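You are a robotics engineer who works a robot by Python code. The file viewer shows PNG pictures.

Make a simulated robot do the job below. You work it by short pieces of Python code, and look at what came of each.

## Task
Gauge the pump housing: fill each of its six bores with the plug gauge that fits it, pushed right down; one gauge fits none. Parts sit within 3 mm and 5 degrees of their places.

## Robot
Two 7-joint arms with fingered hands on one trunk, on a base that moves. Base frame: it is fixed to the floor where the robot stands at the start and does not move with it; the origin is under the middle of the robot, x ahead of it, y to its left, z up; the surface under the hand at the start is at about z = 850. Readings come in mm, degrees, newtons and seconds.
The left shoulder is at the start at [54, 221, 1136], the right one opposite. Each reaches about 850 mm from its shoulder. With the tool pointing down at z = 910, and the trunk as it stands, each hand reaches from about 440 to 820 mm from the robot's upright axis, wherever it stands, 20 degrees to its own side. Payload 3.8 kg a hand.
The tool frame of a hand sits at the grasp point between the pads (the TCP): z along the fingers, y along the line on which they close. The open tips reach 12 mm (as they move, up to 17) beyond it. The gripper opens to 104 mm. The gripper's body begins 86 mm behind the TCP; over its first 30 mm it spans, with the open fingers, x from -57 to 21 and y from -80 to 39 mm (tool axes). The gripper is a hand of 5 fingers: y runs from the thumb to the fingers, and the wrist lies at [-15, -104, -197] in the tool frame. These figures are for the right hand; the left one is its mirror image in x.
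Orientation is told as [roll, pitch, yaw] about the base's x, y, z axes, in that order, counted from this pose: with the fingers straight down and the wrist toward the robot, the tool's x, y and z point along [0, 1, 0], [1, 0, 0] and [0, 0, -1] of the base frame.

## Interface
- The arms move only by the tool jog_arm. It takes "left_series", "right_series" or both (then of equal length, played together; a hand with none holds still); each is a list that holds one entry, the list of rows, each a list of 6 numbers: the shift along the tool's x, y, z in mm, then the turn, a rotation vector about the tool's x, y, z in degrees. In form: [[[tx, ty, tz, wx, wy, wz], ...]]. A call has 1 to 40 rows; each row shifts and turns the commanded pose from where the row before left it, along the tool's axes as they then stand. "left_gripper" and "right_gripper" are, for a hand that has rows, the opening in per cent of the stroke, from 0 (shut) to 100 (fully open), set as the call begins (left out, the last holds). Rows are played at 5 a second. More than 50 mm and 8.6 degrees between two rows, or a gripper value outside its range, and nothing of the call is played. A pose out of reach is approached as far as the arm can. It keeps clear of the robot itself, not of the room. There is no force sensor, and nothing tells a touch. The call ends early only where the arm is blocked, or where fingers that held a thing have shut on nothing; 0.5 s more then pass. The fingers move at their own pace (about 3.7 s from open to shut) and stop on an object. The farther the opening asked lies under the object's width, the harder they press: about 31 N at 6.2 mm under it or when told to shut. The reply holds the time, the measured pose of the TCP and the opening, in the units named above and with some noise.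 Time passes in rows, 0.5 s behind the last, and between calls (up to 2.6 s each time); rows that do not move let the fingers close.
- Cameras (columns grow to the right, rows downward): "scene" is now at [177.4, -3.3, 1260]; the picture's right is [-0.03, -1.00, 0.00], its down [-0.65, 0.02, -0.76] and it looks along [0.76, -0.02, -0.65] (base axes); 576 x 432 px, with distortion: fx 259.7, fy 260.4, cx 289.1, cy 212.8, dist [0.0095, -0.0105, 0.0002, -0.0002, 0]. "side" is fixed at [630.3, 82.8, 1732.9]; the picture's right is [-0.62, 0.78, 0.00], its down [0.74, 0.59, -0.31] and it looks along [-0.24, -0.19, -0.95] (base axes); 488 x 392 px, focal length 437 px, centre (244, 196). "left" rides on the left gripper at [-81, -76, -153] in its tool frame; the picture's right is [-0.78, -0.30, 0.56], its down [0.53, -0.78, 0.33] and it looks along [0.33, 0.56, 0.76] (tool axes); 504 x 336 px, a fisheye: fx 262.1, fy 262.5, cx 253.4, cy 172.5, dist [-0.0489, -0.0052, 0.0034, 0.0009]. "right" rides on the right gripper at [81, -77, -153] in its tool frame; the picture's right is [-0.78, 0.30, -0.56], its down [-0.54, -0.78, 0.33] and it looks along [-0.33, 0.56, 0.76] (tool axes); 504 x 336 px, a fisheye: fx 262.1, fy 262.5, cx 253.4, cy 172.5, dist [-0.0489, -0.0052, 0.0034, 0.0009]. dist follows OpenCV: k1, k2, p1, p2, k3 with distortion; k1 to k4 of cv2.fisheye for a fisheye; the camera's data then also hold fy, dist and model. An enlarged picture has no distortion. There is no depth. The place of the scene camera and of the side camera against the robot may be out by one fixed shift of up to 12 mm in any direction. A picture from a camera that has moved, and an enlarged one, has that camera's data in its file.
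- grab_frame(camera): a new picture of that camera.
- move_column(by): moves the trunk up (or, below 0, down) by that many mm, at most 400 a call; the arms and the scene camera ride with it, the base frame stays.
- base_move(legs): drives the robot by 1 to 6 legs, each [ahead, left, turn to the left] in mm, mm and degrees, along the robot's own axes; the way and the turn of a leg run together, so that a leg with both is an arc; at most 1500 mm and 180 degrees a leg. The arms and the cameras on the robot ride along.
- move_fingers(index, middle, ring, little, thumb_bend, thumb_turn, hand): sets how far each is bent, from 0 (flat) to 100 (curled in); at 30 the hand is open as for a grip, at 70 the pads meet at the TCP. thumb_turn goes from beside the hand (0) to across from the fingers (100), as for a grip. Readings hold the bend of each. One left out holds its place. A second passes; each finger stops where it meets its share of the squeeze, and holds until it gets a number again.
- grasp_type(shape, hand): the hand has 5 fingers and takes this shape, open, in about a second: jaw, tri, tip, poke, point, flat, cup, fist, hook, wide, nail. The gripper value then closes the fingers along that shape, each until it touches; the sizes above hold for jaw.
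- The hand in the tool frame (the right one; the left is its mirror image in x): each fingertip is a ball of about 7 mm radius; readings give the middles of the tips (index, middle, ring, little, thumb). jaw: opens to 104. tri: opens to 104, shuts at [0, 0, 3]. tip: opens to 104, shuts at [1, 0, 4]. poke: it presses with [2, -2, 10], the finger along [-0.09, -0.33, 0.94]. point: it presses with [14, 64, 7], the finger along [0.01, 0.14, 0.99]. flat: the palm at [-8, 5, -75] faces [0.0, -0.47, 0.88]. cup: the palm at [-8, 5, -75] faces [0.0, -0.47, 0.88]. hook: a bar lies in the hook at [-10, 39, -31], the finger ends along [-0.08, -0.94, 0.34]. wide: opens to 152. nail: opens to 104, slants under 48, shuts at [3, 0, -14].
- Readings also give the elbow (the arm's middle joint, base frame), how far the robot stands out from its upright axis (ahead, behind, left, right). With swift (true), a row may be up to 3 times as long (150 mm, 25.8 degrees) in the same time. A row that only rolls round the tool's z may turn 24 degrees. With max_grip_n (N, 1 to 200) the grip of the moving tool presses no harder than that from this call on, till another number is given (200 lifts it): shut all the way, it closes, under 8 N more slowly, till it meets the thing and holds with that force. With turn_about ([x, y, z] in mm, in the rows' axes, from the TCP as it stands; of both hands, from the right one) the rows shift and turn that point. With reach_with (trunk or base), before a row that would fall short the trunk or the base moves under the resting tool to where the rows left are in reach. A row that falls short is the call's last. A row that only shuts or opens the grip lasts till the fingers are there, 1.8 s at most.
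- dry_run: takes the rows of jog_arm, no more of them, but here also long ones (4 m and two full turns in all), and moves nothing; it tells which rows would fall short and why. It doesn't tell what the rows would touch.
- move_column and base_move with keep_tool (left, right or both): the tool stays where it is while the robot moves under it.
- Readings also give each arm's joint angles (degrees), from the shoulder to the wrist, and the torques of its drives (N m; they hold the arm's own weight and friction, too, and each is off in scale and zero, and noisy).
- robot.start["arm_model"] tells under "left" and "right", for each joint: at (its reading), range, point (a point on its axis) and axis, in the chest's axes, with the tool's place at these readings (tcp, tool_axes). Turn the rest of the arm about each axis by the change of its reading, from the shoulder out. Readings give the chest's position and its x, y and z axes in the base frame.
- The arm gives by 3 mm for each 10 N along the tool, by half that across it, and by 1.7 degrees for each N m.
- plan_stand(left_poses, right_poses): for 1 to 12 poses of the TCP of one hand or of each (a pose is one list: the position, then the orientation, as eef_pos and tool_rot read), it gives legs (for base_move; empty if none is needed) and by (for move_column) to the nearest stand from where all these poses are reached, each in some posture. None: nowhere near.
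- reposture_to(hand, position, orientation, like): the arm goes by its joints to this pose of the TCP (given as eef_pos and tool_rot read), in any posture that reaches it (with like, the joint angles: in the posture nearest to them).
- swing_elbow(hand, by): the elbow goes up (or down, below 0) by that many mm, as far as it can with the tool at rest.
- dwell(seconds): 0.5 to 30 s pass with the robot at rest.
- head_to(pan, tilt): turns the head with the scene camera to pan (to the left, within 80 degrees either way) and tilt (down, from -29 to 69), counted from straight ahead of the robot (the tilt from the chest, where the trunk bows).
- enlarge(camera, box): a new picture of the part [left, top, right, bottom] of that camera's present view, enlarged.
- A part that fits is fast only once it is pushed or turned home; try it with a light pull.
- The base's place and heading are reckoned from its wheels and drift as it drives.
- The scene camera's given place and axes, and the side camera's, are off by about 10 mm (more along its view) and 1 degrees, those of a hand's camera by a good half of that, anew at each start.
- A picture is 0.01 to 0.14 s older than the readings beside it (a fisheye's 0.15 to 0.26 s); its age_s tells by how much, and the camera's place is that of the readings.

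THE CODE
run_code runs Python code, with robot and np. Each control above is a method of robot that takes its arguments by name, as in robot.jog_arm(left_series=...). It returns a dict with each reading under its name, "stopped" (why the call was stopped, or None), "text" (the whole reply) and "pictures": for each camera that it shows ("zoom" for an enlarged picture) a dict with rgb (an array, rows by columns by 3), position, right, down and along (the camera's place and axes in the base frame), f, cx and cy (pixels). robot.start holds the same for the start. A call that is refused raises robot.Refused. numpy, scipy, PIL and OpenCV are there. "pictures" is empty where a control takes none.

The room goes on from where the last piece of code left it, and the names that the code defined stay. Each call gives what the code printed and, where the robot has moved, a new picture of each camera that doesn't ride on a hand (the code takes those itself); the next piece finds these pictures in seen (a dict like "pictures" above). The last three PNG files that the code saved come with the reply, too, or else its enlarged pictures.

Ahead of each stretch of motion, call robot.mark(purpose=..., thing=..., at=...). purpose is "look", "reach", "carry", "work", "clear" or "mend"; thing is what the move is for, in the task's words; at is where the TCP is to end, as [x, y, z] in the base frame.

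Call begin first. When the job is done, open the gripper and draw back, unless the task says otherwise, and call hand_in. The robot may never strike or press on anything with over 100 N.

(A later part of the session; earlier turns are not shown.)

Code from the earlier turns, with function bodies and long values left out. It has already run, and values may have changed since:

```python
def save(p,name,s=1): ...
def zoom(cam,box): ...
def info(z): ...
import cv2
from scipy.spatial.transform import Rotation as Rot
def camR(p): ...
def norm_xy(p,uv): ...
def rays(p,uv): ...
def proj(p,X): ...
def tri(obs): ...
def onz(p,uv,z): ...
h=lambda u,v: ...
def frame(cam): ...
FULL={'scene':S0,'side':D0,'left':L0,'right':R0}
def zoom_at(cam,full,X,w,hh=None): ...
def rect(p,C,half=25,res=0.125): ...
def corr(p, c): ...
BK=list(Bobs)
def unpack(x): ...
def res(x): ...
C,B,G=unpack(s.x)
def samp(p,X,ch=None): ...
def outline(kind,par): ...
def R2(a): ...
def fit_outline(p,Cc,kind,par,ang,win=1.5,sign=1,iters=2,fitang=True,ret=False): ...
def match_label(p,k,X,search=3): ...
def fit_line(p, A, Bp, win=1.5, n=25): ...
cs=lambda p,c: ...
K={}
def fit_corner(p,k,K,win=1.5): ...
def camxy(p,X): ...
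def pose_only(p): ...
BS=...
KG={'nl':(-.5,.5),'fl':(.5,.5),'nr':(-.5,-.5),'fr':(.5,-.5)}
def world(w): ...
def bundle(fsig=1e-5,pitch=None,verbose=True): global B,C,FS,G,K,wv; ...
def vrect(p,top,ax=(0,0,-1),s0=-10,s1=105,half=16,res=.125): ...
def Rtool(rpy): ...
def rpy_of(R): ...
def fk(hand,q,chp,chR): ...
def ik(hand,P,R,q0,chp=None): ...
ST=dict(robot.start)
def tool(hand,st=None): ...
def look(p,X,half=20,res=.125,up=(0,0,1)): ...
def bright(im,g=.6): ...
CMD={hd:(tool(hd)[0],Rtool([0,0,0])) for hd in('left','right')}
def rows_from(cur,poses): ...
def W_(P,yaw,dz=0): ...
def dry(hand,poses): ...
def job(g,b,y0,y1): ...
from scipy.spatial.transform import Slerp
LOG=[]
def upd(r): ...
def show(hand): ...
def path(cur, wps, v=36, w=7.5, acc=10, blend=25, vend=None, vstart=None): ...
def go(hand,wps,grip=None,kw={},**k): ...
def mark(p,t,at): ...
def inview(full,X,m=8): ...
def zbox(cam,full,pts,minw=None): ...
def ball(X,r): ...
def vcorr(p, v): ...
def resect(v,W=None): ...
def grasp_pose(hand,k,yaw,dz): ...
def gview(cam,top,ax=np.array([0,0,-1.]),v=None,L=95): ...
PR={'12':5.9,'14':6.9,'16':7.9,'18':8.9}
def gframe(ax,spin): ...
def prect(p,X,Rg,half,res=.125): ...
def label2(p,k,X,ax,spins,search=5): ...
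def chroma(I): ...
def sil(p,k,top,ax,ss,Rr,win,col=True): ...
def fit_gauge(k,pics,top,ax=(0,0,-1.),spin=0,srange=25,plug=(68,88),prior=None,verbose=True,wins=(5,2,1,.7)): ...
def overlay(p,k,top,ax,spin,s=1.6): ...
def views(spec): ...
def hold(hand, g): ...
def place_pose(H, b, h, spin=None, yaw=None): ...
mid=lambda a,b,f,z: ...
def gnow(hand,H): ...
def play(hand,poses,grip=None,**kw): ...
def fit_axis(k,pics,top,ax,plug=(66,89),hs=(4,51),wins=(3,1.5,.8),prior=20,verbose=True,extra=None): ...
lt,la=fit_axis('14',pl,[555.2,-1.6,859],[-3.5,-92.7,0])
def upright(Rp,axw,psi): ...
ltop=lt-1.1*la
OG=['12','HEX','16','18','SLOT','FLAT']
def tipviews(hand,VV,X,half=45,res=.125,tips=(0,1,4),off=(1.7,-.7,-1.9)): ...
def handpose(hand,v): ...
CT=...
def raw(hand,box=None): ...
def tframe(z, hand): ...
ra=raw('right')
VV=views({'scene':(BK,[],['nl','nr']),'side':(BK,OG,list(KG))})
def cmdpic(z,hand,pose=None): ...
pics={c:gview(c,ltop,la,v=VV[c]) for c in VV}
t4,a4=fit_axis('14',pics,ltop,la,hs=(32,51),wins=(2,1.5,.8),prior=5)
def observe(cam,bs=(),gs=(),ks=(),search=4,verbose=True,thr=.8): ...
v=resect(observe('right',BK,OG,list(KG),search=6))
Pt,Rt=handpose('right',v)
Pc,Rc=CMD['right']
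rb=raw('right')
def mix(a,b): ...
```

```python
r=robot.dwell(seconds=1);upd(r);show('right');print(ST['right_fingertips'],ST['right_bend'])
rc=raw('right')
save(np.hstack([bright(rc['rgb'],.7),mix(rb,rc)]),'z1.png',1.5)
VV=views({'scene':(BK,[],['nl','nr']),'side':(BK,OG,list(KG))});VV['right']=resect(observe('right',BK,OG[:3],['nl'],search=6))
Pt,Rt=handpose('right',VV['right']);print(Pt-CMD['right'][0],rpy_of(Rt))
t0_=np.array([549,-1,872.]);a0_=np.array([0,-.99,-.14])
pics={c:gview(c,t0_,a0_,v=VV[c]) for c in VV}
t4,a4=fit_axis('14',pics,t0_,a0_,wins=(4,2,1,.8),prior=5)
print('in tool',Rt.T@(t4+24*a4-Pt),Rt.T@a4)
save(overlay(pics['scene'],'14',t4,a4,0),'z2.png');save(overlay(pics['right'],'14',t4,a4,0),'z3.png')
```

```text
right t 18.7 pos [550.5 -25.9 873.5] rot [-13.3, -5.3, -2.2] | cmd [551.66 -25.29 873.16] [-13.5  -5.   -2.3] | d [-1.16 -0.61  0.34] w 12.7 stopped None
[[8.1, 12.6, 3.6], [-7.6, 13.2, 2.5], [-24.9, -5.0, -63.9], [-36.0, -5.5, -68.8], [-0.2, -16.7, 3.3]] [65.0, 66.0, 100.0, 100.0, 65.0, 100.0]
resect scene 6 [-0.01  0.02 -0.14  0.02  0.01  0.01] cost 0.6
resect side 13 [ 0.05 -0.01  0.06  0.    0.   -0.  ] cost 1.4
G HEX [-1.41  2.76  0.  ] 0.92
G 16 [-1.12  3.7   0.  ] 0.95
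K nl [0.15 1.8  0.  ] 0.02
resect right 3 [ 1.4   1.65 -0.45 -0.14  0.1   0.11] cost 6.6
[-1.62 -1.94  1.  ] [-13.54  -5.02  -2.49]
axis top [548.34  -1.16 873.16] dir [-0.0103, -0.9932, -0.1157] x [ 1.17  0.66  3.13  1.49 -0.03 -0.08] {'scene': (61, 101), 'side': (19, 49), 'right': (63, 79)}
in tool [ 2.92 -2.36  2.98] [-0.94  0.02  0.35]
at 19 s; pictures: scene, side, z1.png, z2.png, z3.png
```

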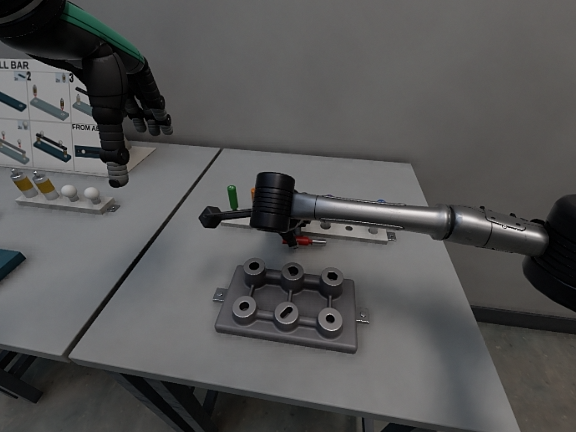

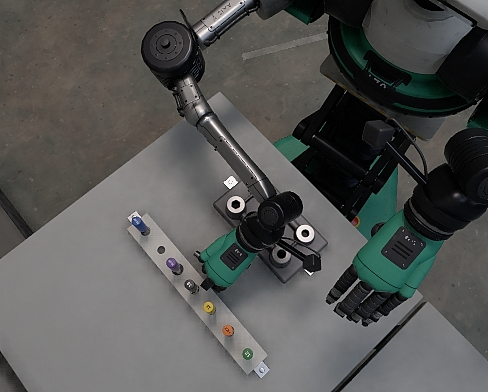

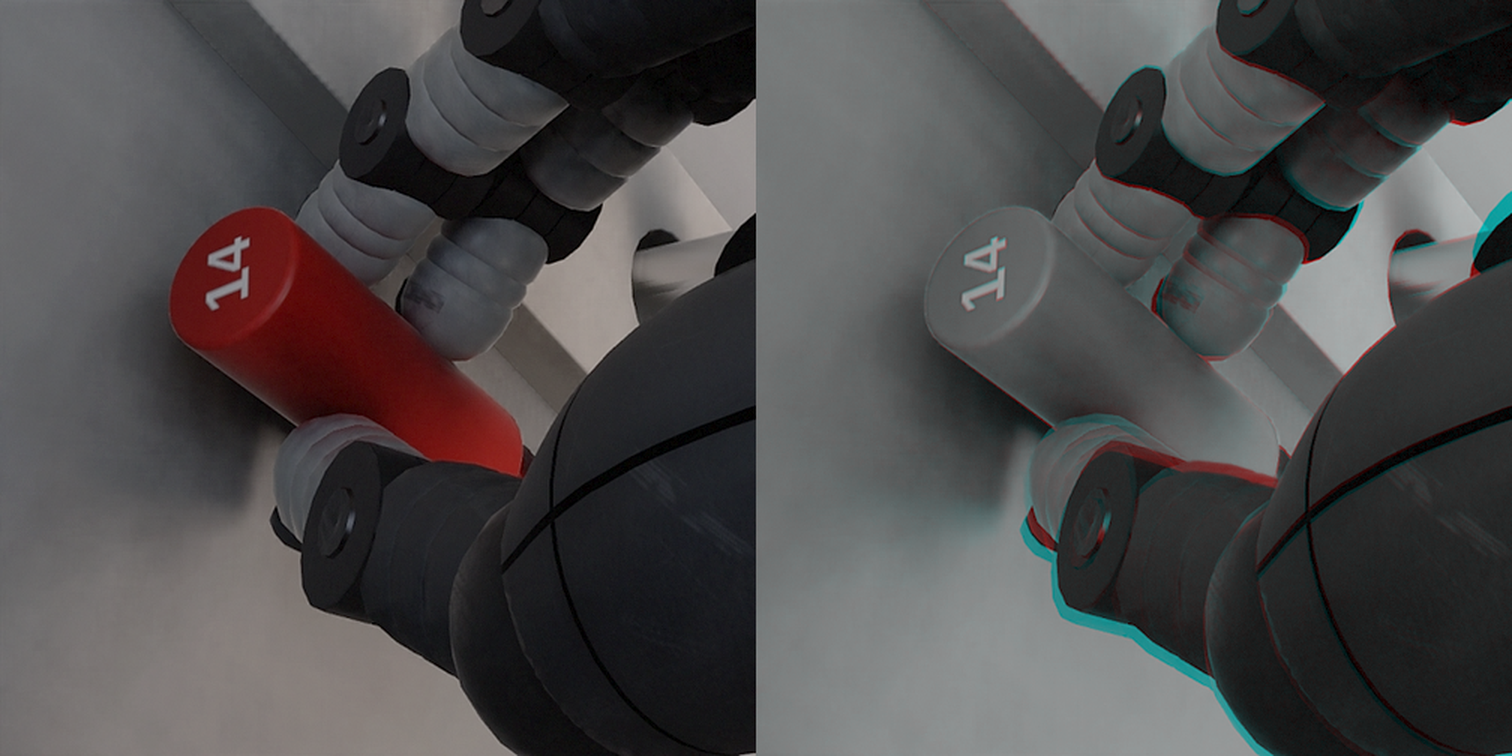

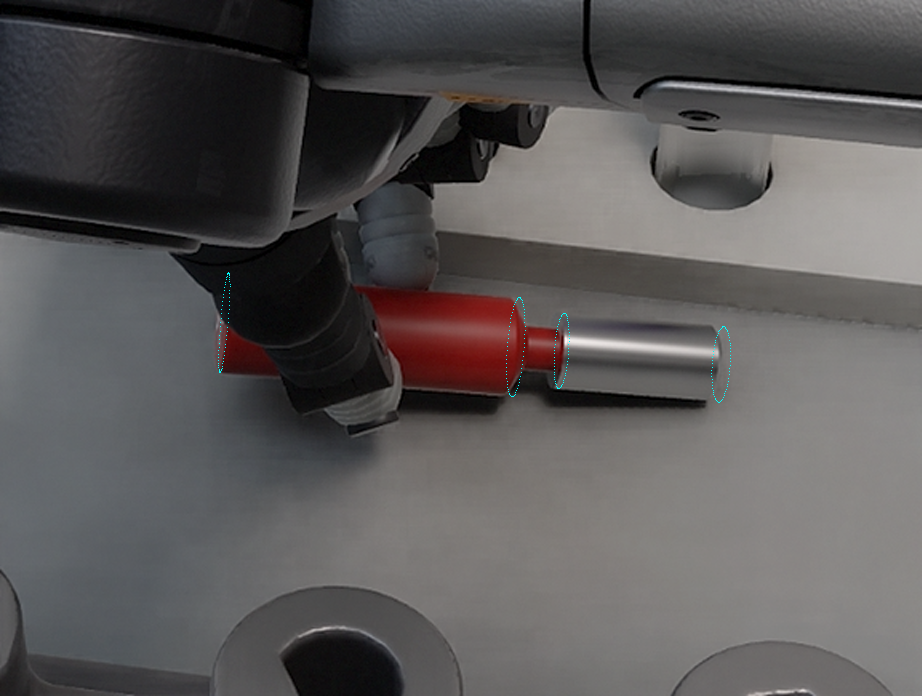

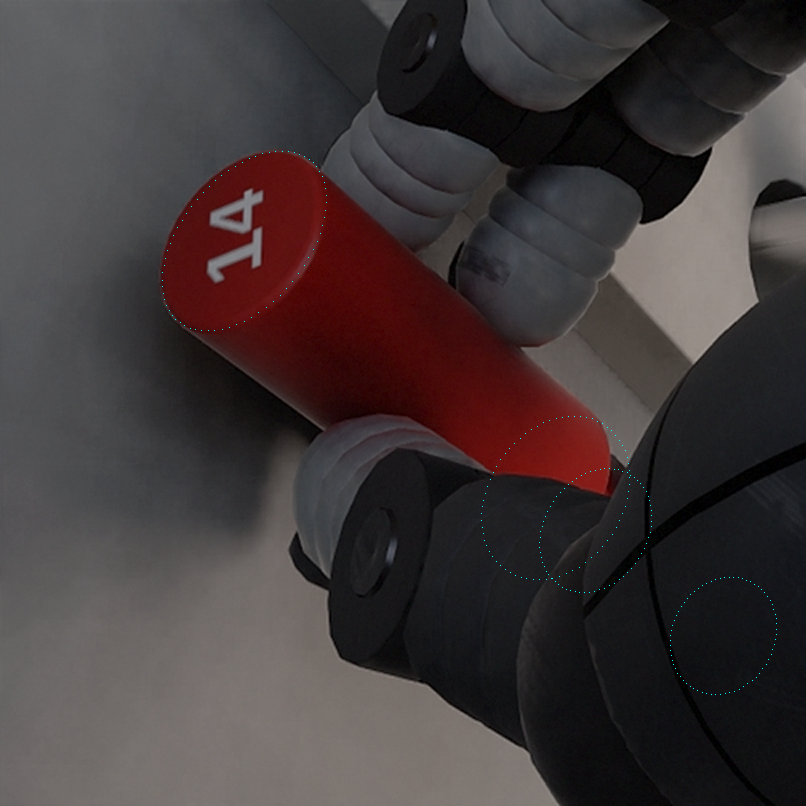

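```python
for j in range(2):
    t4,a4=fit_axis('14',pics,t4,a4,wins=(2,1.5,1,.8),prior=5)
print('tip',t4+91*a4,'in tool',Rt.T@(t4+24*a4-Pt),Rt.T@a4)
ims=[vrect(pics[c],t4,a4,-5,100,14) for c in pics];im=bright(np.hstack(ims),.7).copy()
for j in range(3):
    for rr,s0,s1 in((8.9,0,53),(6.9,62,92)):
        for sg in(-1,1):
            for s_ in range(s0,s1,2): cv2.circle(im,(int(round(j*224+111.5+sg*rr*8)),(s_+5)*8),0,(0,255,255))
save(im,'z1.png',1.3)
```

```text
axis top [548.72  -1.12 872.75] dir [-0.0325, -0.9949, -0.0958] x [-0.41 -0.38  1.19  1.39  0.   -0.26] {'scene': (76, 101), 'side': (20, 55), 'right': (54, 76)}
axis top [549.37  -1.06 871.94] dir [-0.0634, -0.9962, -0.0594] x [-0.81 -0.65  2.1   1.83 -0.02 -0.14] {'scene': (70, 101), 'side': (25, 58), 'right': (41, 77)}
tip [543.6  -91.72 866.54] in tool [ 2.9  -2.6   2.82] [-0.96 -0.03  0.29]
at 19 s; pictures: z1.png
```

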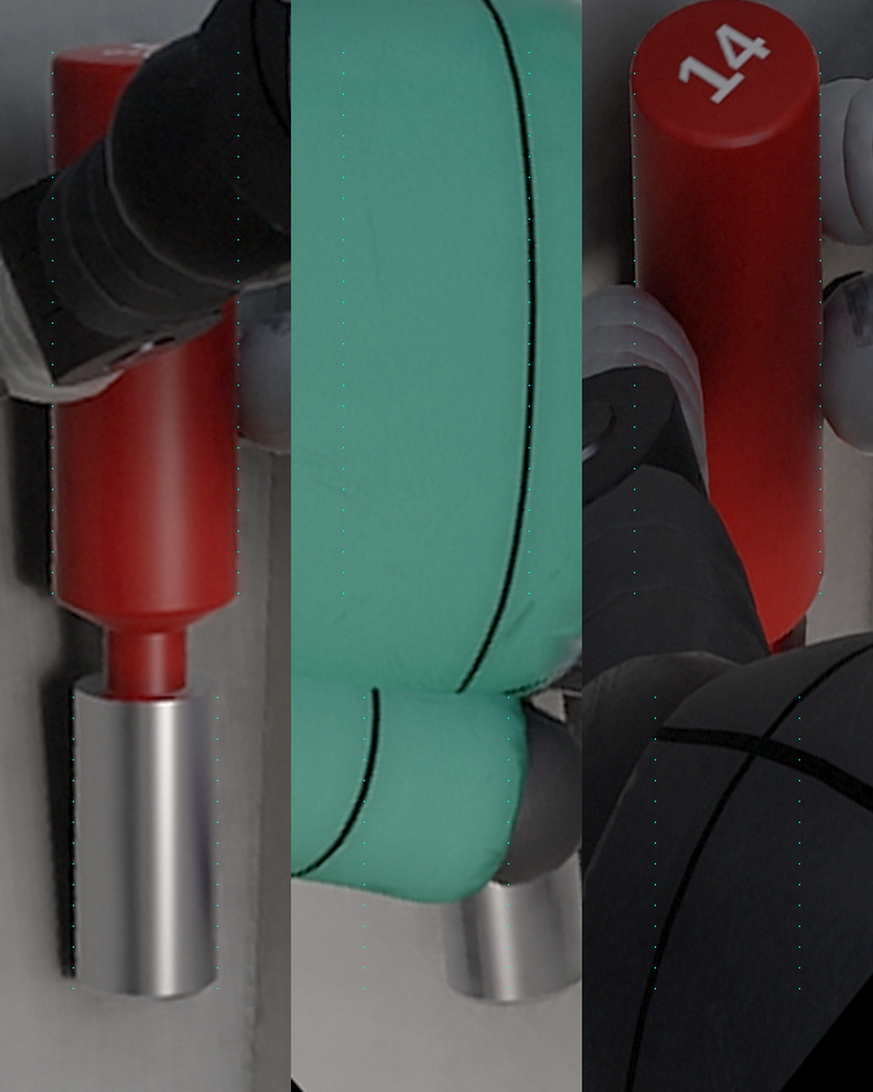

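```python
Pc,Rc=CMD['right']
Rp2=Rtool([-8,-4,-1.5]);Pdn=np.array([547.6,-25.3,863.2])
mark('mend','plug gauge 14',Pdn+[0,-7,-1])
r=play('right',[(Pc+[-2,0,-3.5],Rc),(Pc+[-3.5,0,-7.5],Rc),(Pdn,Rc)])
s_=Slerp([0,1],Rot.from_matrix([Rc,Rp2]))
r=play('right',[(Pdn,Rc),(Pdn,Rc),(Pdn,Rc)]+[(Pdn+np.array([-.2,-6.5,-.6])*f,s_(f).as_matrix()) for f in(.3,.7,1)],grip=26);print(ST['right_fingertips'],ST['right_bend'])
VV=views({'scene':(BK,[],['nl','nr']),'side':(BK,OG,list(KG))});VV['right']=resect(observe('right',BK,OG[:3],['nl'],search=6))
Pt,Rt=handpose('right',VV['right']);print(Pt-CMD['right'][0],rpy_of(Rt))
t0_=np.array([545,-.5,861.8]);a0_=np.array([0,-1,-.0097])
pics={c:gview(c,t0_,a0_,v=VV[c]) for c in VV}
for i,c in enumerate(pics): save(overlay(pics[c],'14',t0_,a0_,0),'z%d.png'%(i+1))
```

```text
right t 19.8 pos [547.8 -27.1 865.6] rot [-13.3, -5.4, -2.2] | cmd [547.6 -25.3 863.2] [-13.5  -5.   -2.3] | d [ 0.2 -1.8  2.4] w 14.2 stopped None
right t 22.3 pos [546.1 -31.4 864.2] rot [-8.0, -3.9, -1.6] | cmd [547.4 -31.8 862.6] [-8.  -4.  -1.5] | d [-1.3  0.4  1.6] w 27.0 stopped None
[[9.1, 20.1, 4.1], [-8.4, 20.0, 2.6], [-25.2, -6.1, -56.2], [-37.1, -8.7, -62.0], [1.0, -22.5, 3.0]] [59.0, 60.0, 95.0, 96.0, 60.0, 100.0]
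resect scene 6 [ 0.04  0.03 -0.2   0.02  0.02  0.02] cost 0.7
resect side 13 [ 0.01  0.05  0.04  0.01  0.   -0.01] cost 3.6
G HEX [-3.09  1.57  0.  ] 0.91
G 16 [-3.53  3.5   0.  ] 0.96
K nl [0.38 1.05 0.  ] 0.01
resect right 3 [ 1.17  1.25 -1.61 -0.08  0.28 -0.15] cost 9.0
[-1.63 -1.6   2.11] [-8.33 -4.04 -1.51]
at 22 s; pictures: scene, side, z1.png, z2.png, z3.png
```

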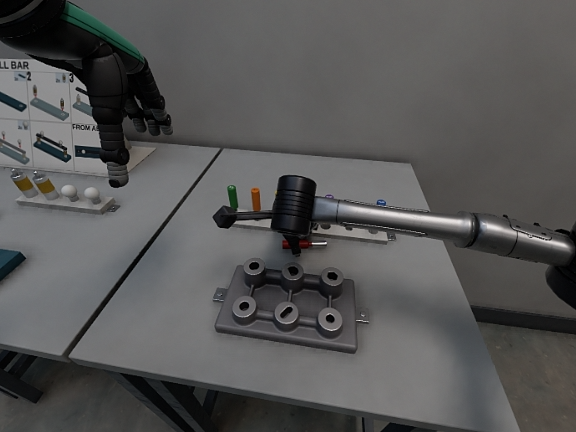

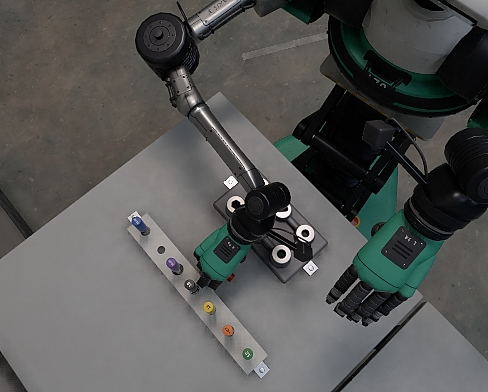

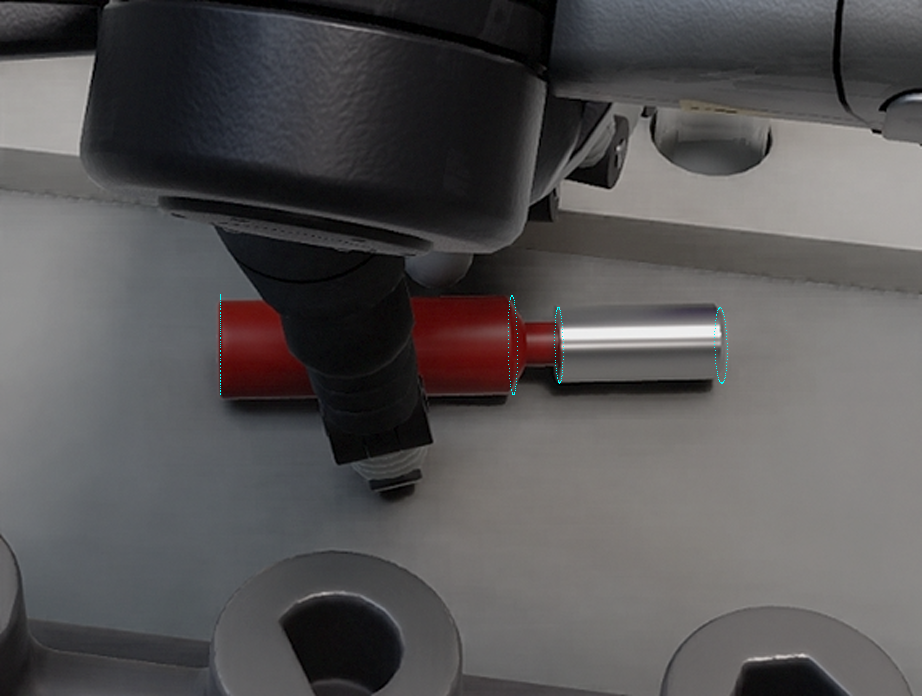

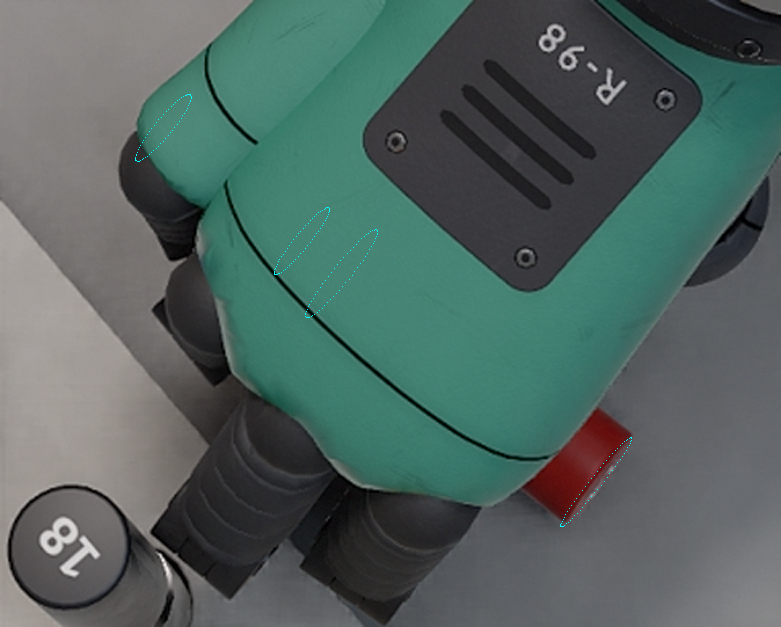

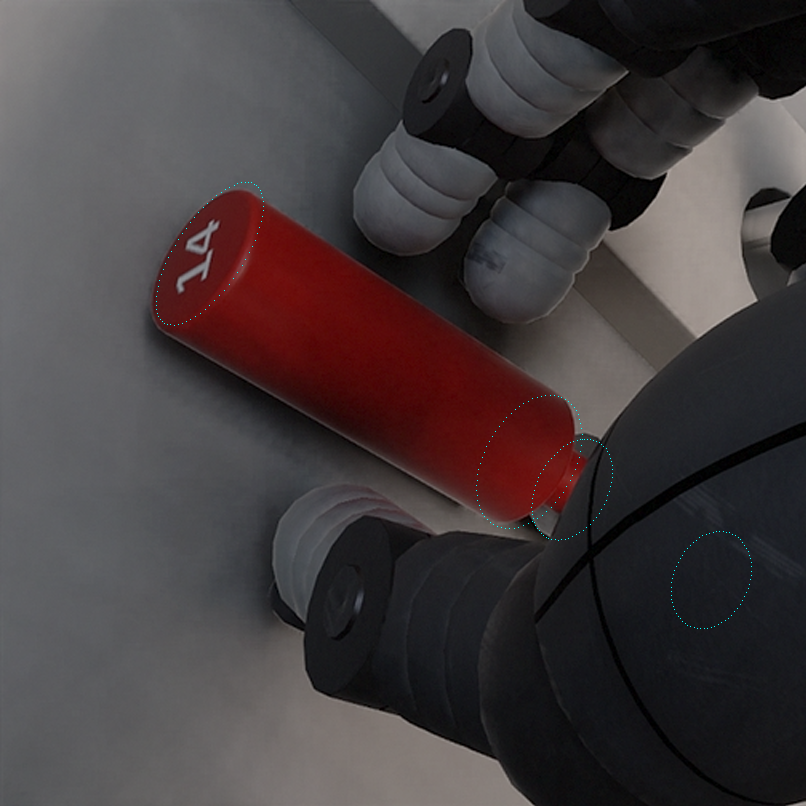

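```python
for l in LOG[5:]: print(l['clock'],l['right_joint torques'])
Pc,Rc=CMD['right'];Rp3=Rtool([-7,-3.5,0]);Pg=Pc+[0,0,-1.5]
mark('mend','plug gauge 14',Pg+[-3,0,12])
r=play('right',[(Pg,Rp3)])
v=resect(observe('right',BK,OG[:3],['nl'],search=6,verbose=False));Pt,Rt=handpose('right',v);print(Pt,Pt-Pg,rpy_of(Rt),ST['right_joint torques'])
r=play('right',[(Pg,Rp3)],grip=0,max_grip_n=15);print(ST['right_fingertips'],ST['right_bend'])
ra=raw('right')
r=play('right',[(Pg+[0,0,3],Rp3),(Pg+[-1,0,8],Rp3),(Pg+[-3,0,13],Rp3)]);print(ST['right_fingertips'],ST['right_bend'])
rb=raw('right')
save(np.hstack([bright(rb['rgb'],.7),mix(ra,rb)]),'z1.png',1.5)
save(bright(gview('scene',t0_+[0,0,10],la)['rgb'],.7),'z2.png',1.8)
```

```text
13.2 [10.42, 0.14, 9.4, 1.51, -0.61, 0.02, -0.03]
14.5 [10.25, -0.64, 9.15, 1.11, -0.45, 0.01, -0.1]
16.6 [10.15, -1.25, 8.85, 1.22, -0.44, -0.03, -0.12]
17.7 [11.31, 0.35, 9.76, 1.95, -0.64, 0.07, 0.02]
18.7 [10.18, -0.21, 9.73, 1.6, -0.68, -0.07, 0.01]
19.8 [9.16, -0.91, 8.44, 1.01, -0.31, -0.06, 0.01]
22.3 [9.58, 0.88, 8.15, 1.54, -0.33, 0.12, -0.23]
right t 22.8 pos [546.3 -30.7 864.6] rot [-7.0, -3.7, -0.1] | cmd [547.4 -31.8 861.1] [-7.  -3.5 -0. ] | d [-1.1  1.1  3.5] w 26.8 stopped None
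resect right 1 [ 1.09 -0.22  0.51 -0.02  0.23  0.14] cost 3.4
[548.25 -33.13 861.94] [ 0.85 -1.33  0.84] [-7.1  -3.67 -0.17] [8.71, 1.83, 7.77, 1.4, -0.31, 0.1, -0.25]
right t 24.3 pos [547.3 -31.4 863.6] rot [-6.9, -3.6, -0.1] | cmd [547.4 -31.8 861.1] [-7.  -3.5 -0. ] | d [-0.1  0.4  2.5] w 8.7 stopped None
[[9.3, 10.9, 5.0], [-8.6, 12.0, 4.2], [-24.9, -7.2, -61.1], [-36.1, -7.5, -66.2], [-0.8, -14.4, 3.0]] [66.0, 66.0, 99.0, 100.0, 65.0, 100.0]
right t 25.4 pos [543.9 -32.5 874.8] rot [-6.9, -3.6, -0.1] | cmd [544.4 -31.8 874.1] [-7.  -3.5 -0. ] | d [-0.5 -0.7  0.7] w 8.8 stopped None
[[10.0, 11.0, 5.0], [-8.6, 12.0, 4.2], [-24.0, -3.5, -66.2], [-37.3, -5.6, -70.9], [-0.8, -14.4, 3.0]] [66.0, 66.0, 100.0, 100.0, 65.0, 100.0]
at 25 s; pictures: scene, side, z1.png, z2.png
```

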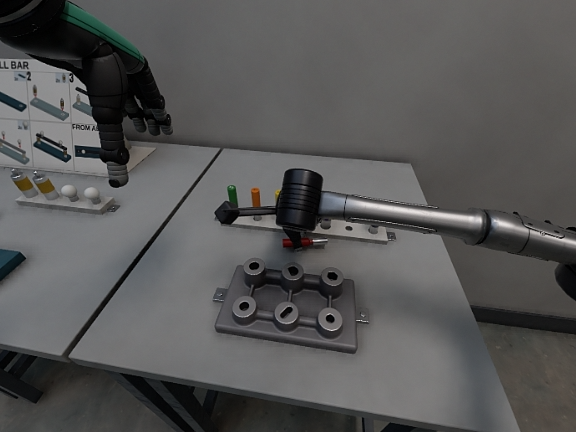

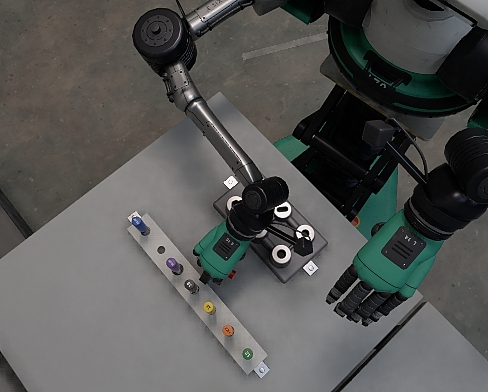

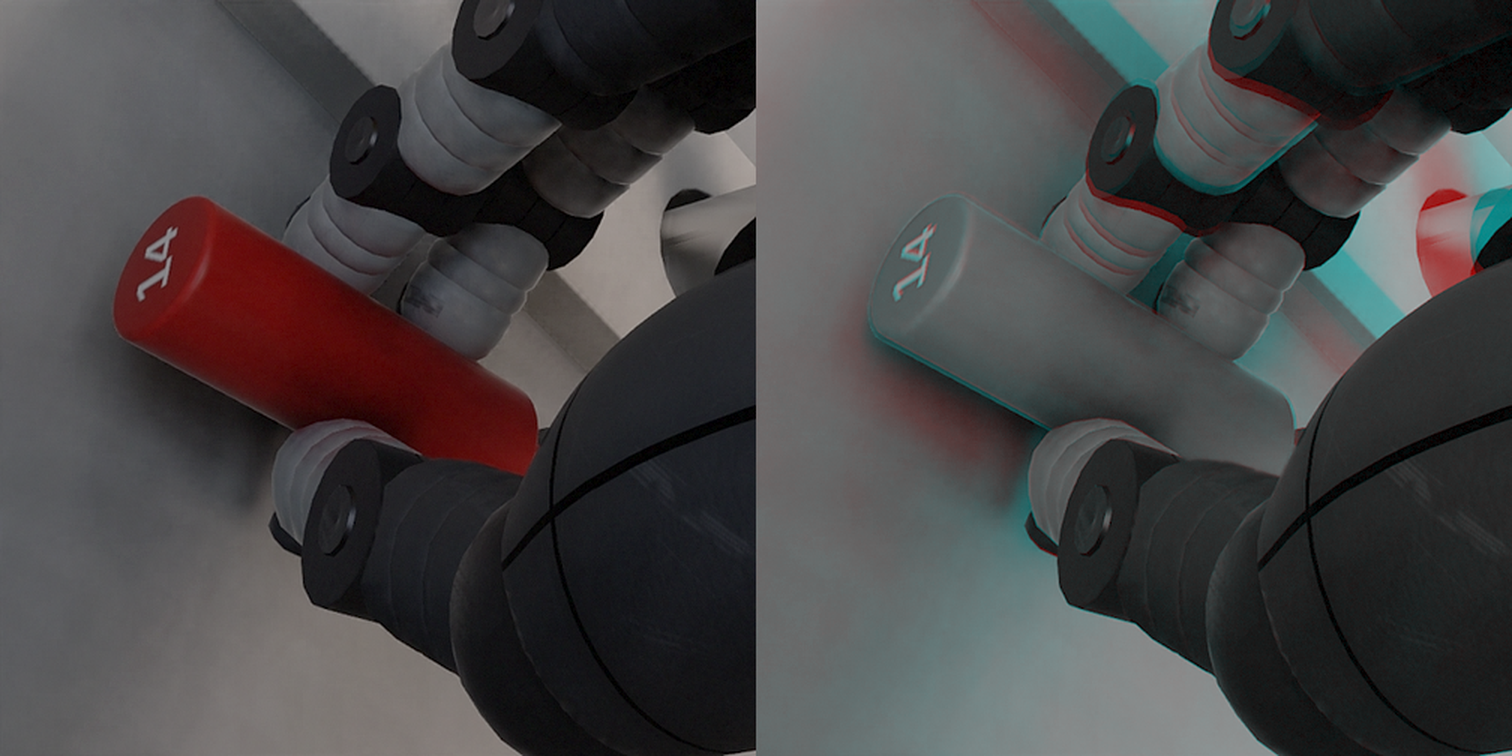

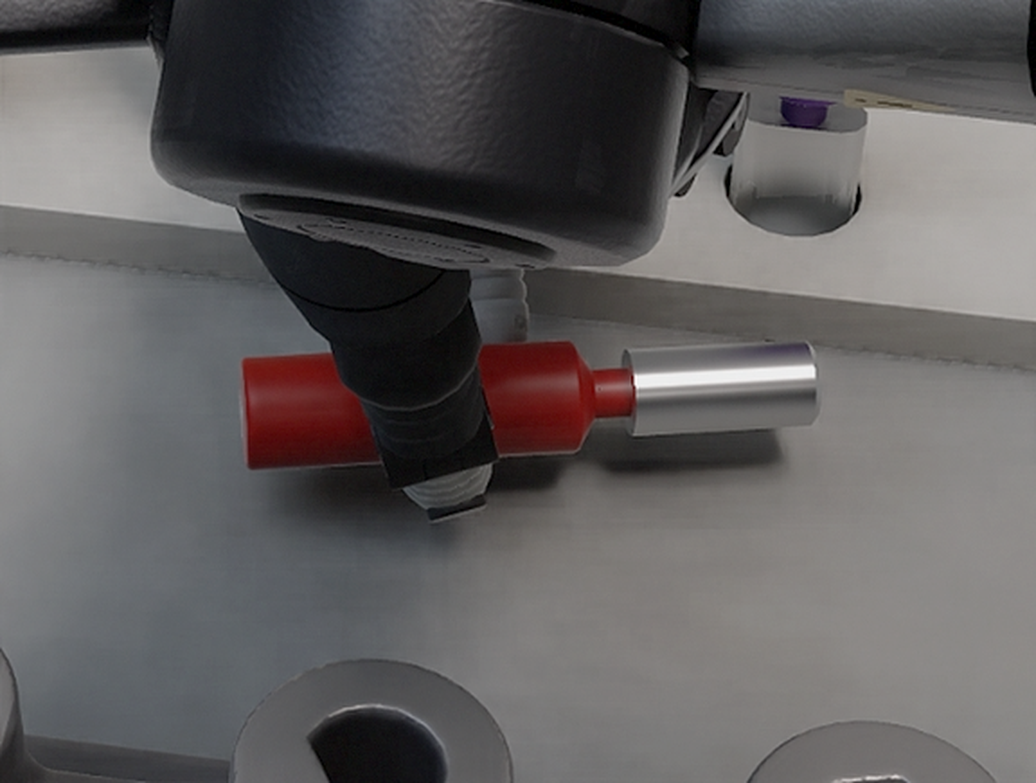

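```python
r=robot.dwell(seconds=1);upd(r);show('right');print(ST['right_fingertips'],ST['right_bend'])
rc=raw('right')
save(np.hstack([bright(rc['rgb'],.7),mix(rb,rc)]),'z1.png',1.5)
def shift(a,b,box):
    l,t,r_,b_=box;A=a['rgb'][t:b_,l:r_].astype(np.float32).mean(-1);Bq=b['rgb'][t:b_,l:r_].astype(np.float32).mean(-1)
    cc,M=cv2.findTransformECC(A,Bq,np.eye(2,3,dtype=np.float32),cv2.MOTION_EUCLIDEAN,(3,100,1e-6),None,3);c=np.array([(r_-l)/2,(b_-t)/2,1])
    return (M@c-c[:2])*165/a['f'],np.degrees(M[1,0])
print(shift(ra,rb,(80,140,130,210)),shift(rb,rc,(80,140,130,210)))
VV=views({'scene':(BK,[],['nl','nr']),'side':(BK,OG,list(KG)),'left':(BK,OG[:3],['nl'])});VV['right']=resect(observe('right',BK,OG[:3],['nl'],search=6))
Pt,Rt=handpose('right',VV['right']);print(Pt-CMD['right'][0],rpy_of(Rt))
t0_=np.array([540,0,872.]);a0_=np.array([0.05,-1,0.01]);a0_/=np.linalg.norm(a0_)
pics={c:gview(c,t0_,a0_,v=VV[c]) for c in VV}
def strip(pics,t4,a4,k='14',name='z2.png'):
    ims=[vrect(pics[c],t4,a4,-8,104,14) for c in pics];im=bright(np.hstack(ims),.7).copy()
    for j in range(len(ims)):
        for rr,s0,s1 in((8.9,0,53),(PR.get(k,8),62,93)):
            for sg in(-1,1):
                for s_ in range(s0,s1,2): cv2.circle(im,(int(round(j*224+111.5+sg*rr*8)),(s_+8)*8),1,(0,255,255))
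    save(im,name,1.2)
strip(pics,t0_,a0_)
```

```text
right t 26.4 pos [543.9 -32.7 875. ] rot [-7.0, -3.6, -0.1] | cmd [544.4 -31.8 874.1] [-7.  -3.5 -0. ] | d [-0.5 -0.9  0.9] w 8.8 stopped None
[[10.0, 11.0, 5.0], [-8.6, 12.0, 4.2], [-24.0, -3.5, -66.2], [-37.3, -5.6, -70.9], [-1.4, -16.0, 3.1]] [66.0, 66.0, 100.0, 100.0, 65.0, 100.0]
(array([-0.33,  0.45]), np.float32(-0.7560819)) (array([-0.26,  0.59]), np.float32(-1.2466781))
resect scene 6 [ 0.01  0.03 -0.18  0.02  0.01  0.02] cost 0.8
resect side 13 [-0.03  0.02  0.01  0.01  0.01 -0.  ] cost 1.8
resect left 8 [ 0.01  0.09  0.15  0.02 -0.01  0.  ] cost 1.2
G HEX [-0.31  2.11  0.  ] 0.94
G 16 [-0.28  2.62  0.  ] 0.97
B FL [0.86 1.92 0.  ] [0.42 0.15]
K nl [0.23 1.99 0.  ] 0.02
resect right 4 [ 1.17  1.53 -0.08 -0.06  0.13  0.05] cost 5.6
[-0.99 -2.03  0.56] [-7.09 -3.55 -0.12]
at 26 s; pictures: scene, side, z1.png, z2.png
```

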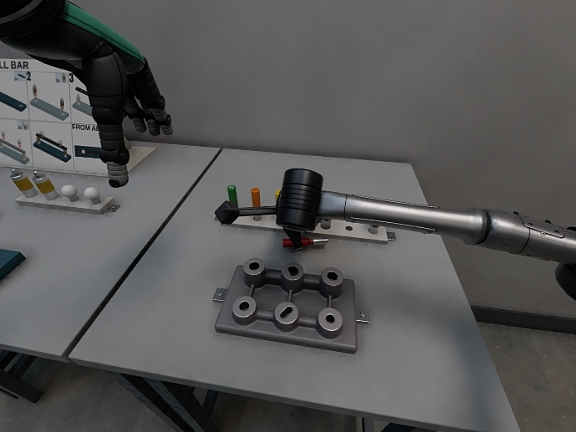

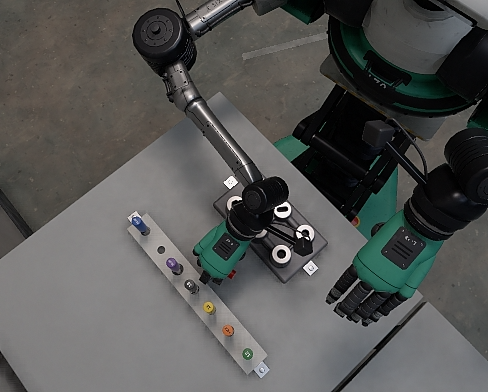

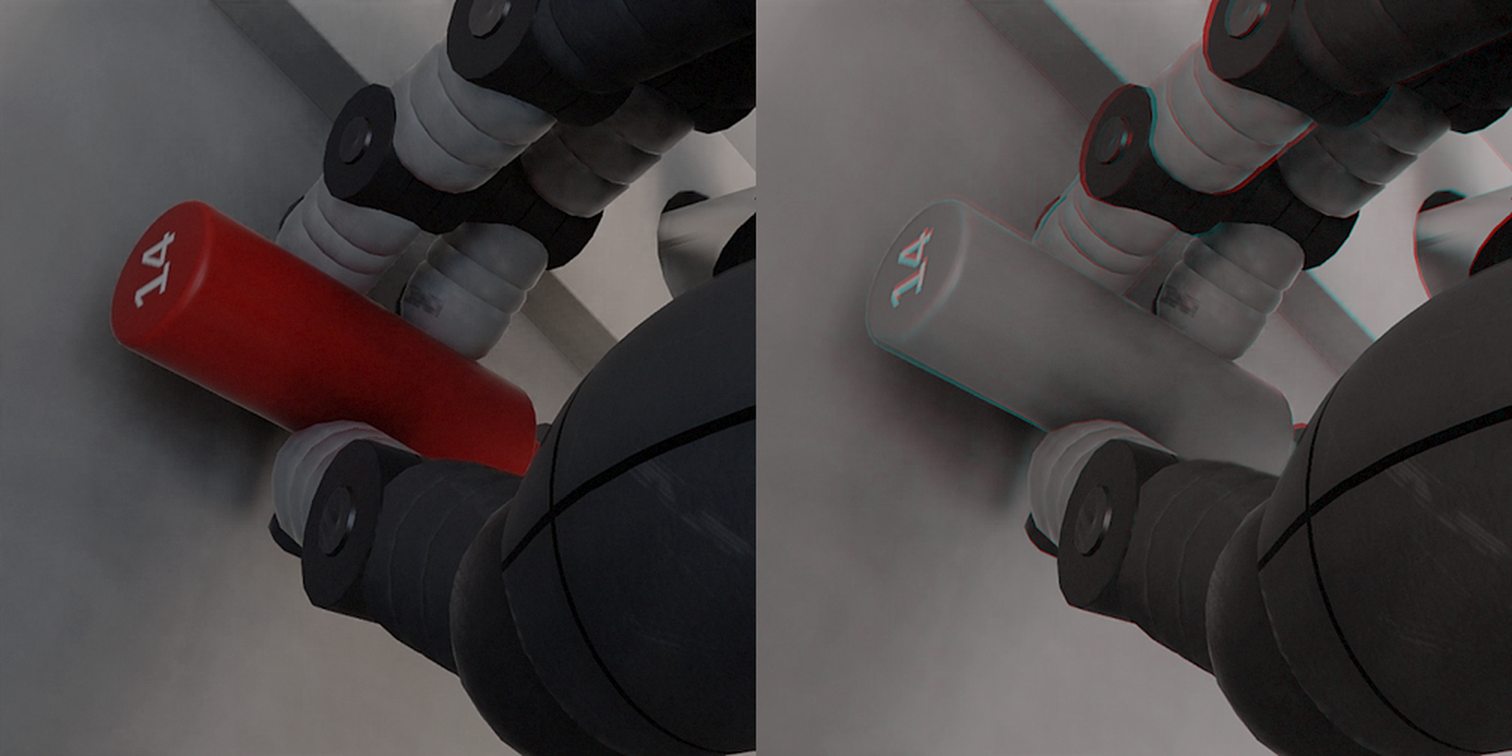

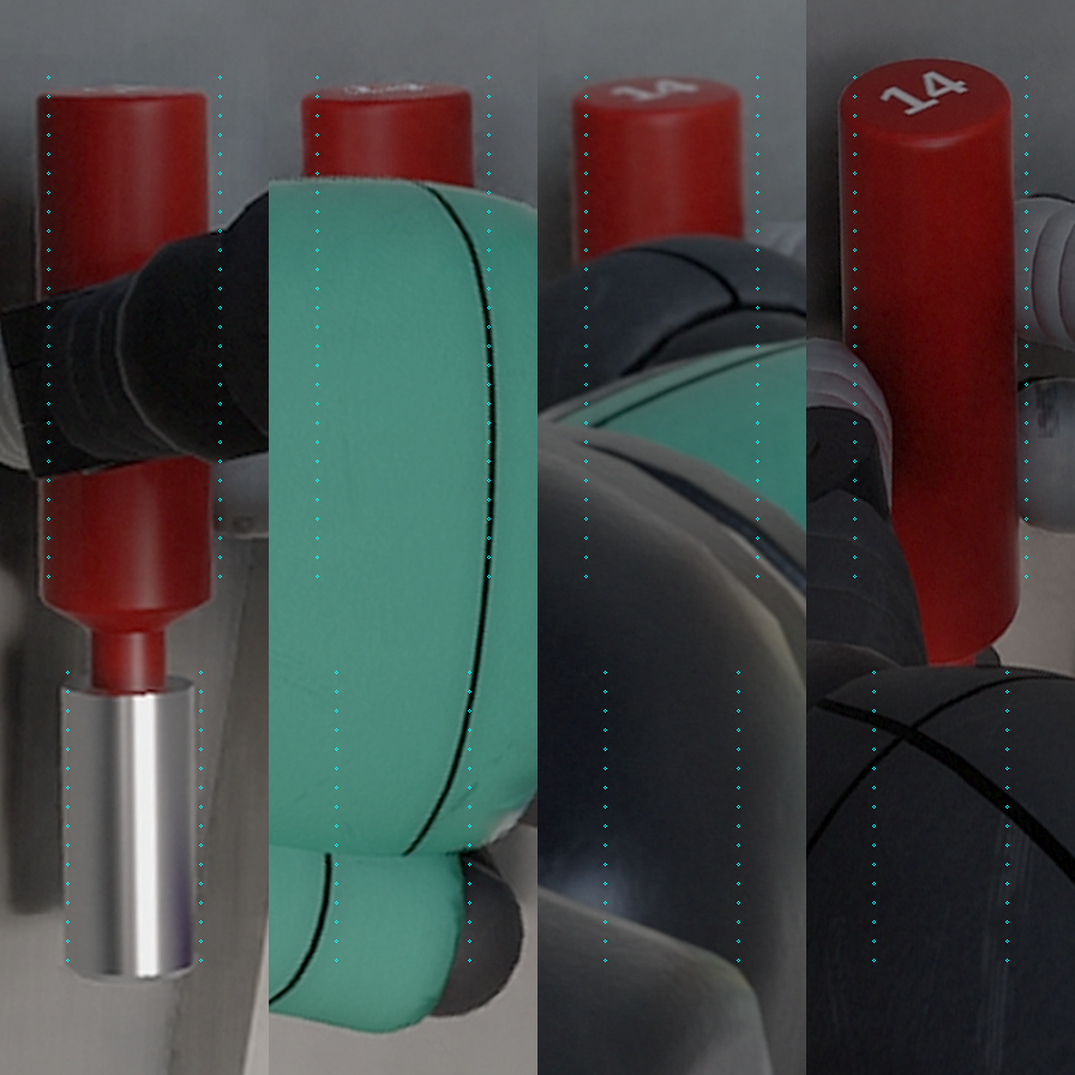

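```python
prev=rc
for i in range(2):
    if i==0: r=play('right',[CMD['right']]*2,max_grip_n=11)
    else: r=robot.dwell(seconds=1);upd(r);show('right')
    print(ST['right_fingertips'],ST['right_bend'])
    rd_=raw('right');print('label',shift(prev,rd_,(80,140,130,210)),'index',shift(prev,rd_,(215,65,265,130)),'mid',shift(prev,rd_,(290,160,350,210)),'thumb',shift(prev,rd_,(200,310,260,380)))
    save(np.hstack([bright(rd_['rgb'],.7),mix(prev,rd_)]),'z%d.png'%(i+1),1.2);prev=rd_
```

```text
right t 27.1 pos [543.9 -32.7 875. ] rot [-7.0, -3.6, -0.1] | cmd [544.4 -31.8 874.1] [-7.  -3.5 -0. ] | d [-0.5 -0.9  0.9] w 10.0 stopped None
[[9.4, 11.0, 4.1], [-7.8, 12.6, 3.4], [-24.0, -3.5, -66.2], [-37.3, -5.6, -70.9], [0.6, -16.5, 3.6]] [66.0, 66.0, 100.0, 100.0, 65.0, 100.0]
label (array([ 0.5 , -1.29]), np.float32(2.742832)) index (array([ 1.11, -0.27]), np.float32(-0.93215513)) mid (array([-0.51, -0.09]), np.float32(-1.1061021)) thumb (array([-0.52, -0.28]), np.float32(0.41751954))
right t 28.1 pos [543.9 -32.7 875. ] rot [-7.0, -3.6, -0.1] | cmd [544.4 -31.8 874.1] [-7.  -3.5 -0. ] | d [-0.5 -0.9  0.9] w 9.4 stopped None
[[9.4, 11.0, 4.1], [-9.5, 12.0, 3.7], [-24.0, -3.5, -66.2], [-37.3, -5.6, -70.9], [0.6, -16.5, 3.6]] [66.0, 66.0, 100.0, 100.0, 65.0, 100.0]
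label (array([ 0.28, -0.64]), np.float32(0.97454625)) index (array([-0.18, -0.41]), np.float32(-0.24530412)) mid (array([0.11, 0.2 ]), np.float32(0.48542097)) thumb (array([-0.2 , -0.04]), np.float32(0.15878275))
at 28 s; pictures: scene, side, z1.png, z2.png
```

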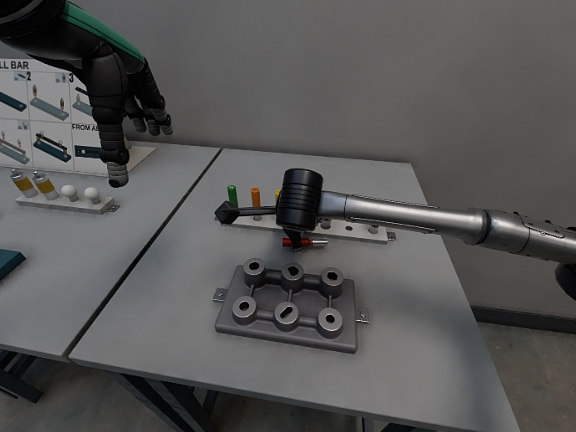

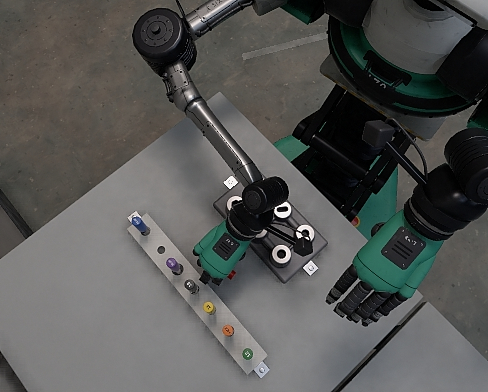

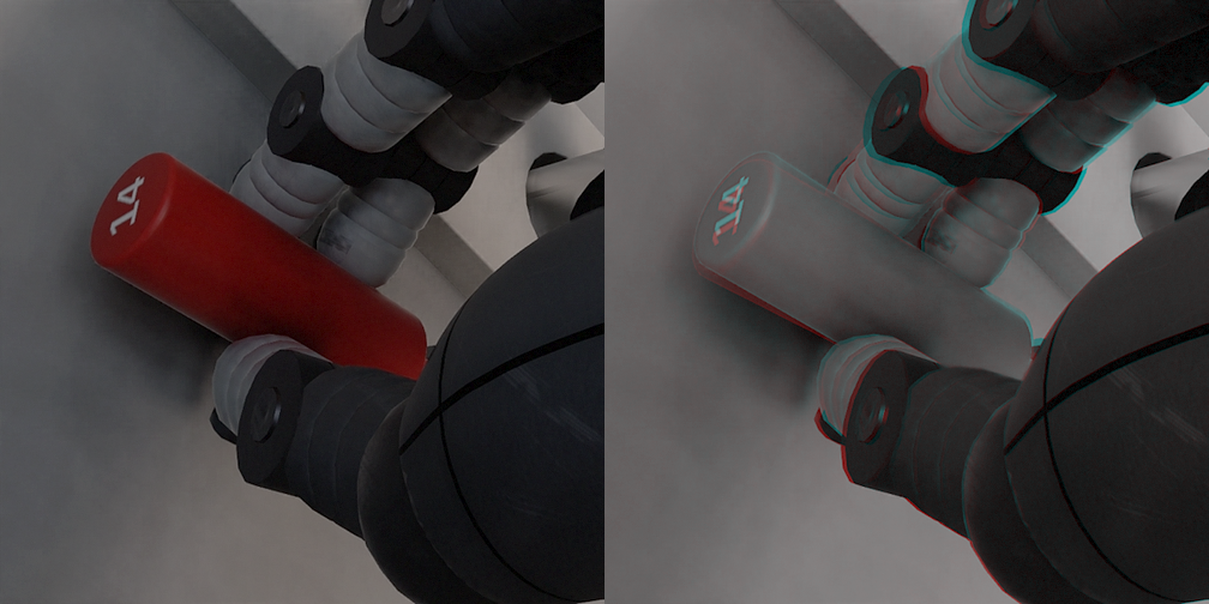

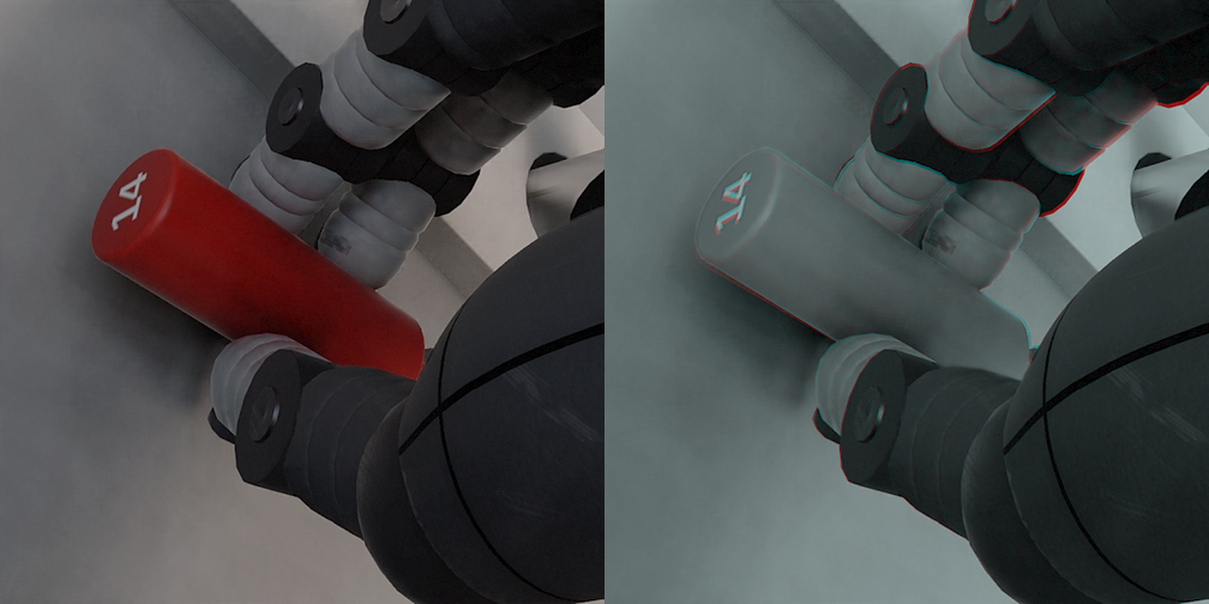

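```python
def watch(hand,boxes,n=2,dt=1):
    prev=raw(hand)
    for i in range(n):
        r=robot.dwell(seconds=dt);upd(r);cur=raw(hand)
        print(ST['clock'],ST[hand+'_gripper_width'],ST[hand+'_fingertips'][2],{k:shift(prev,cur,b)[0] for k,b in boxes.items()});prev=cur
BX={'label':(80,140,130,210),'index':(215,65,265,130),'mid':(290,160,350,210),'thumb':(200,310,260,380)}
watch('right',BX,2)
```

```text
29.1 9.4 [-24.0, -3.5, -66.2] {'label': array([ 0., -0.]), 'index': array([0., 0.]), 'mid': array([-0., -0.]), 'thumb': array([ 0., -0.])}
30.1 9.4 [-24.0, -3.5, -66.2] {'label': array([0.17, 0.69]), 'index': array([-0.  ,  0.07]), 'mid': array([ 0.02, -0.06]), 'thumb': array([0.46, 0.27])}
at 30 s; pictures: scene, side, 685_zoom.png, 687_zoom.png, 689_zoom.png
```

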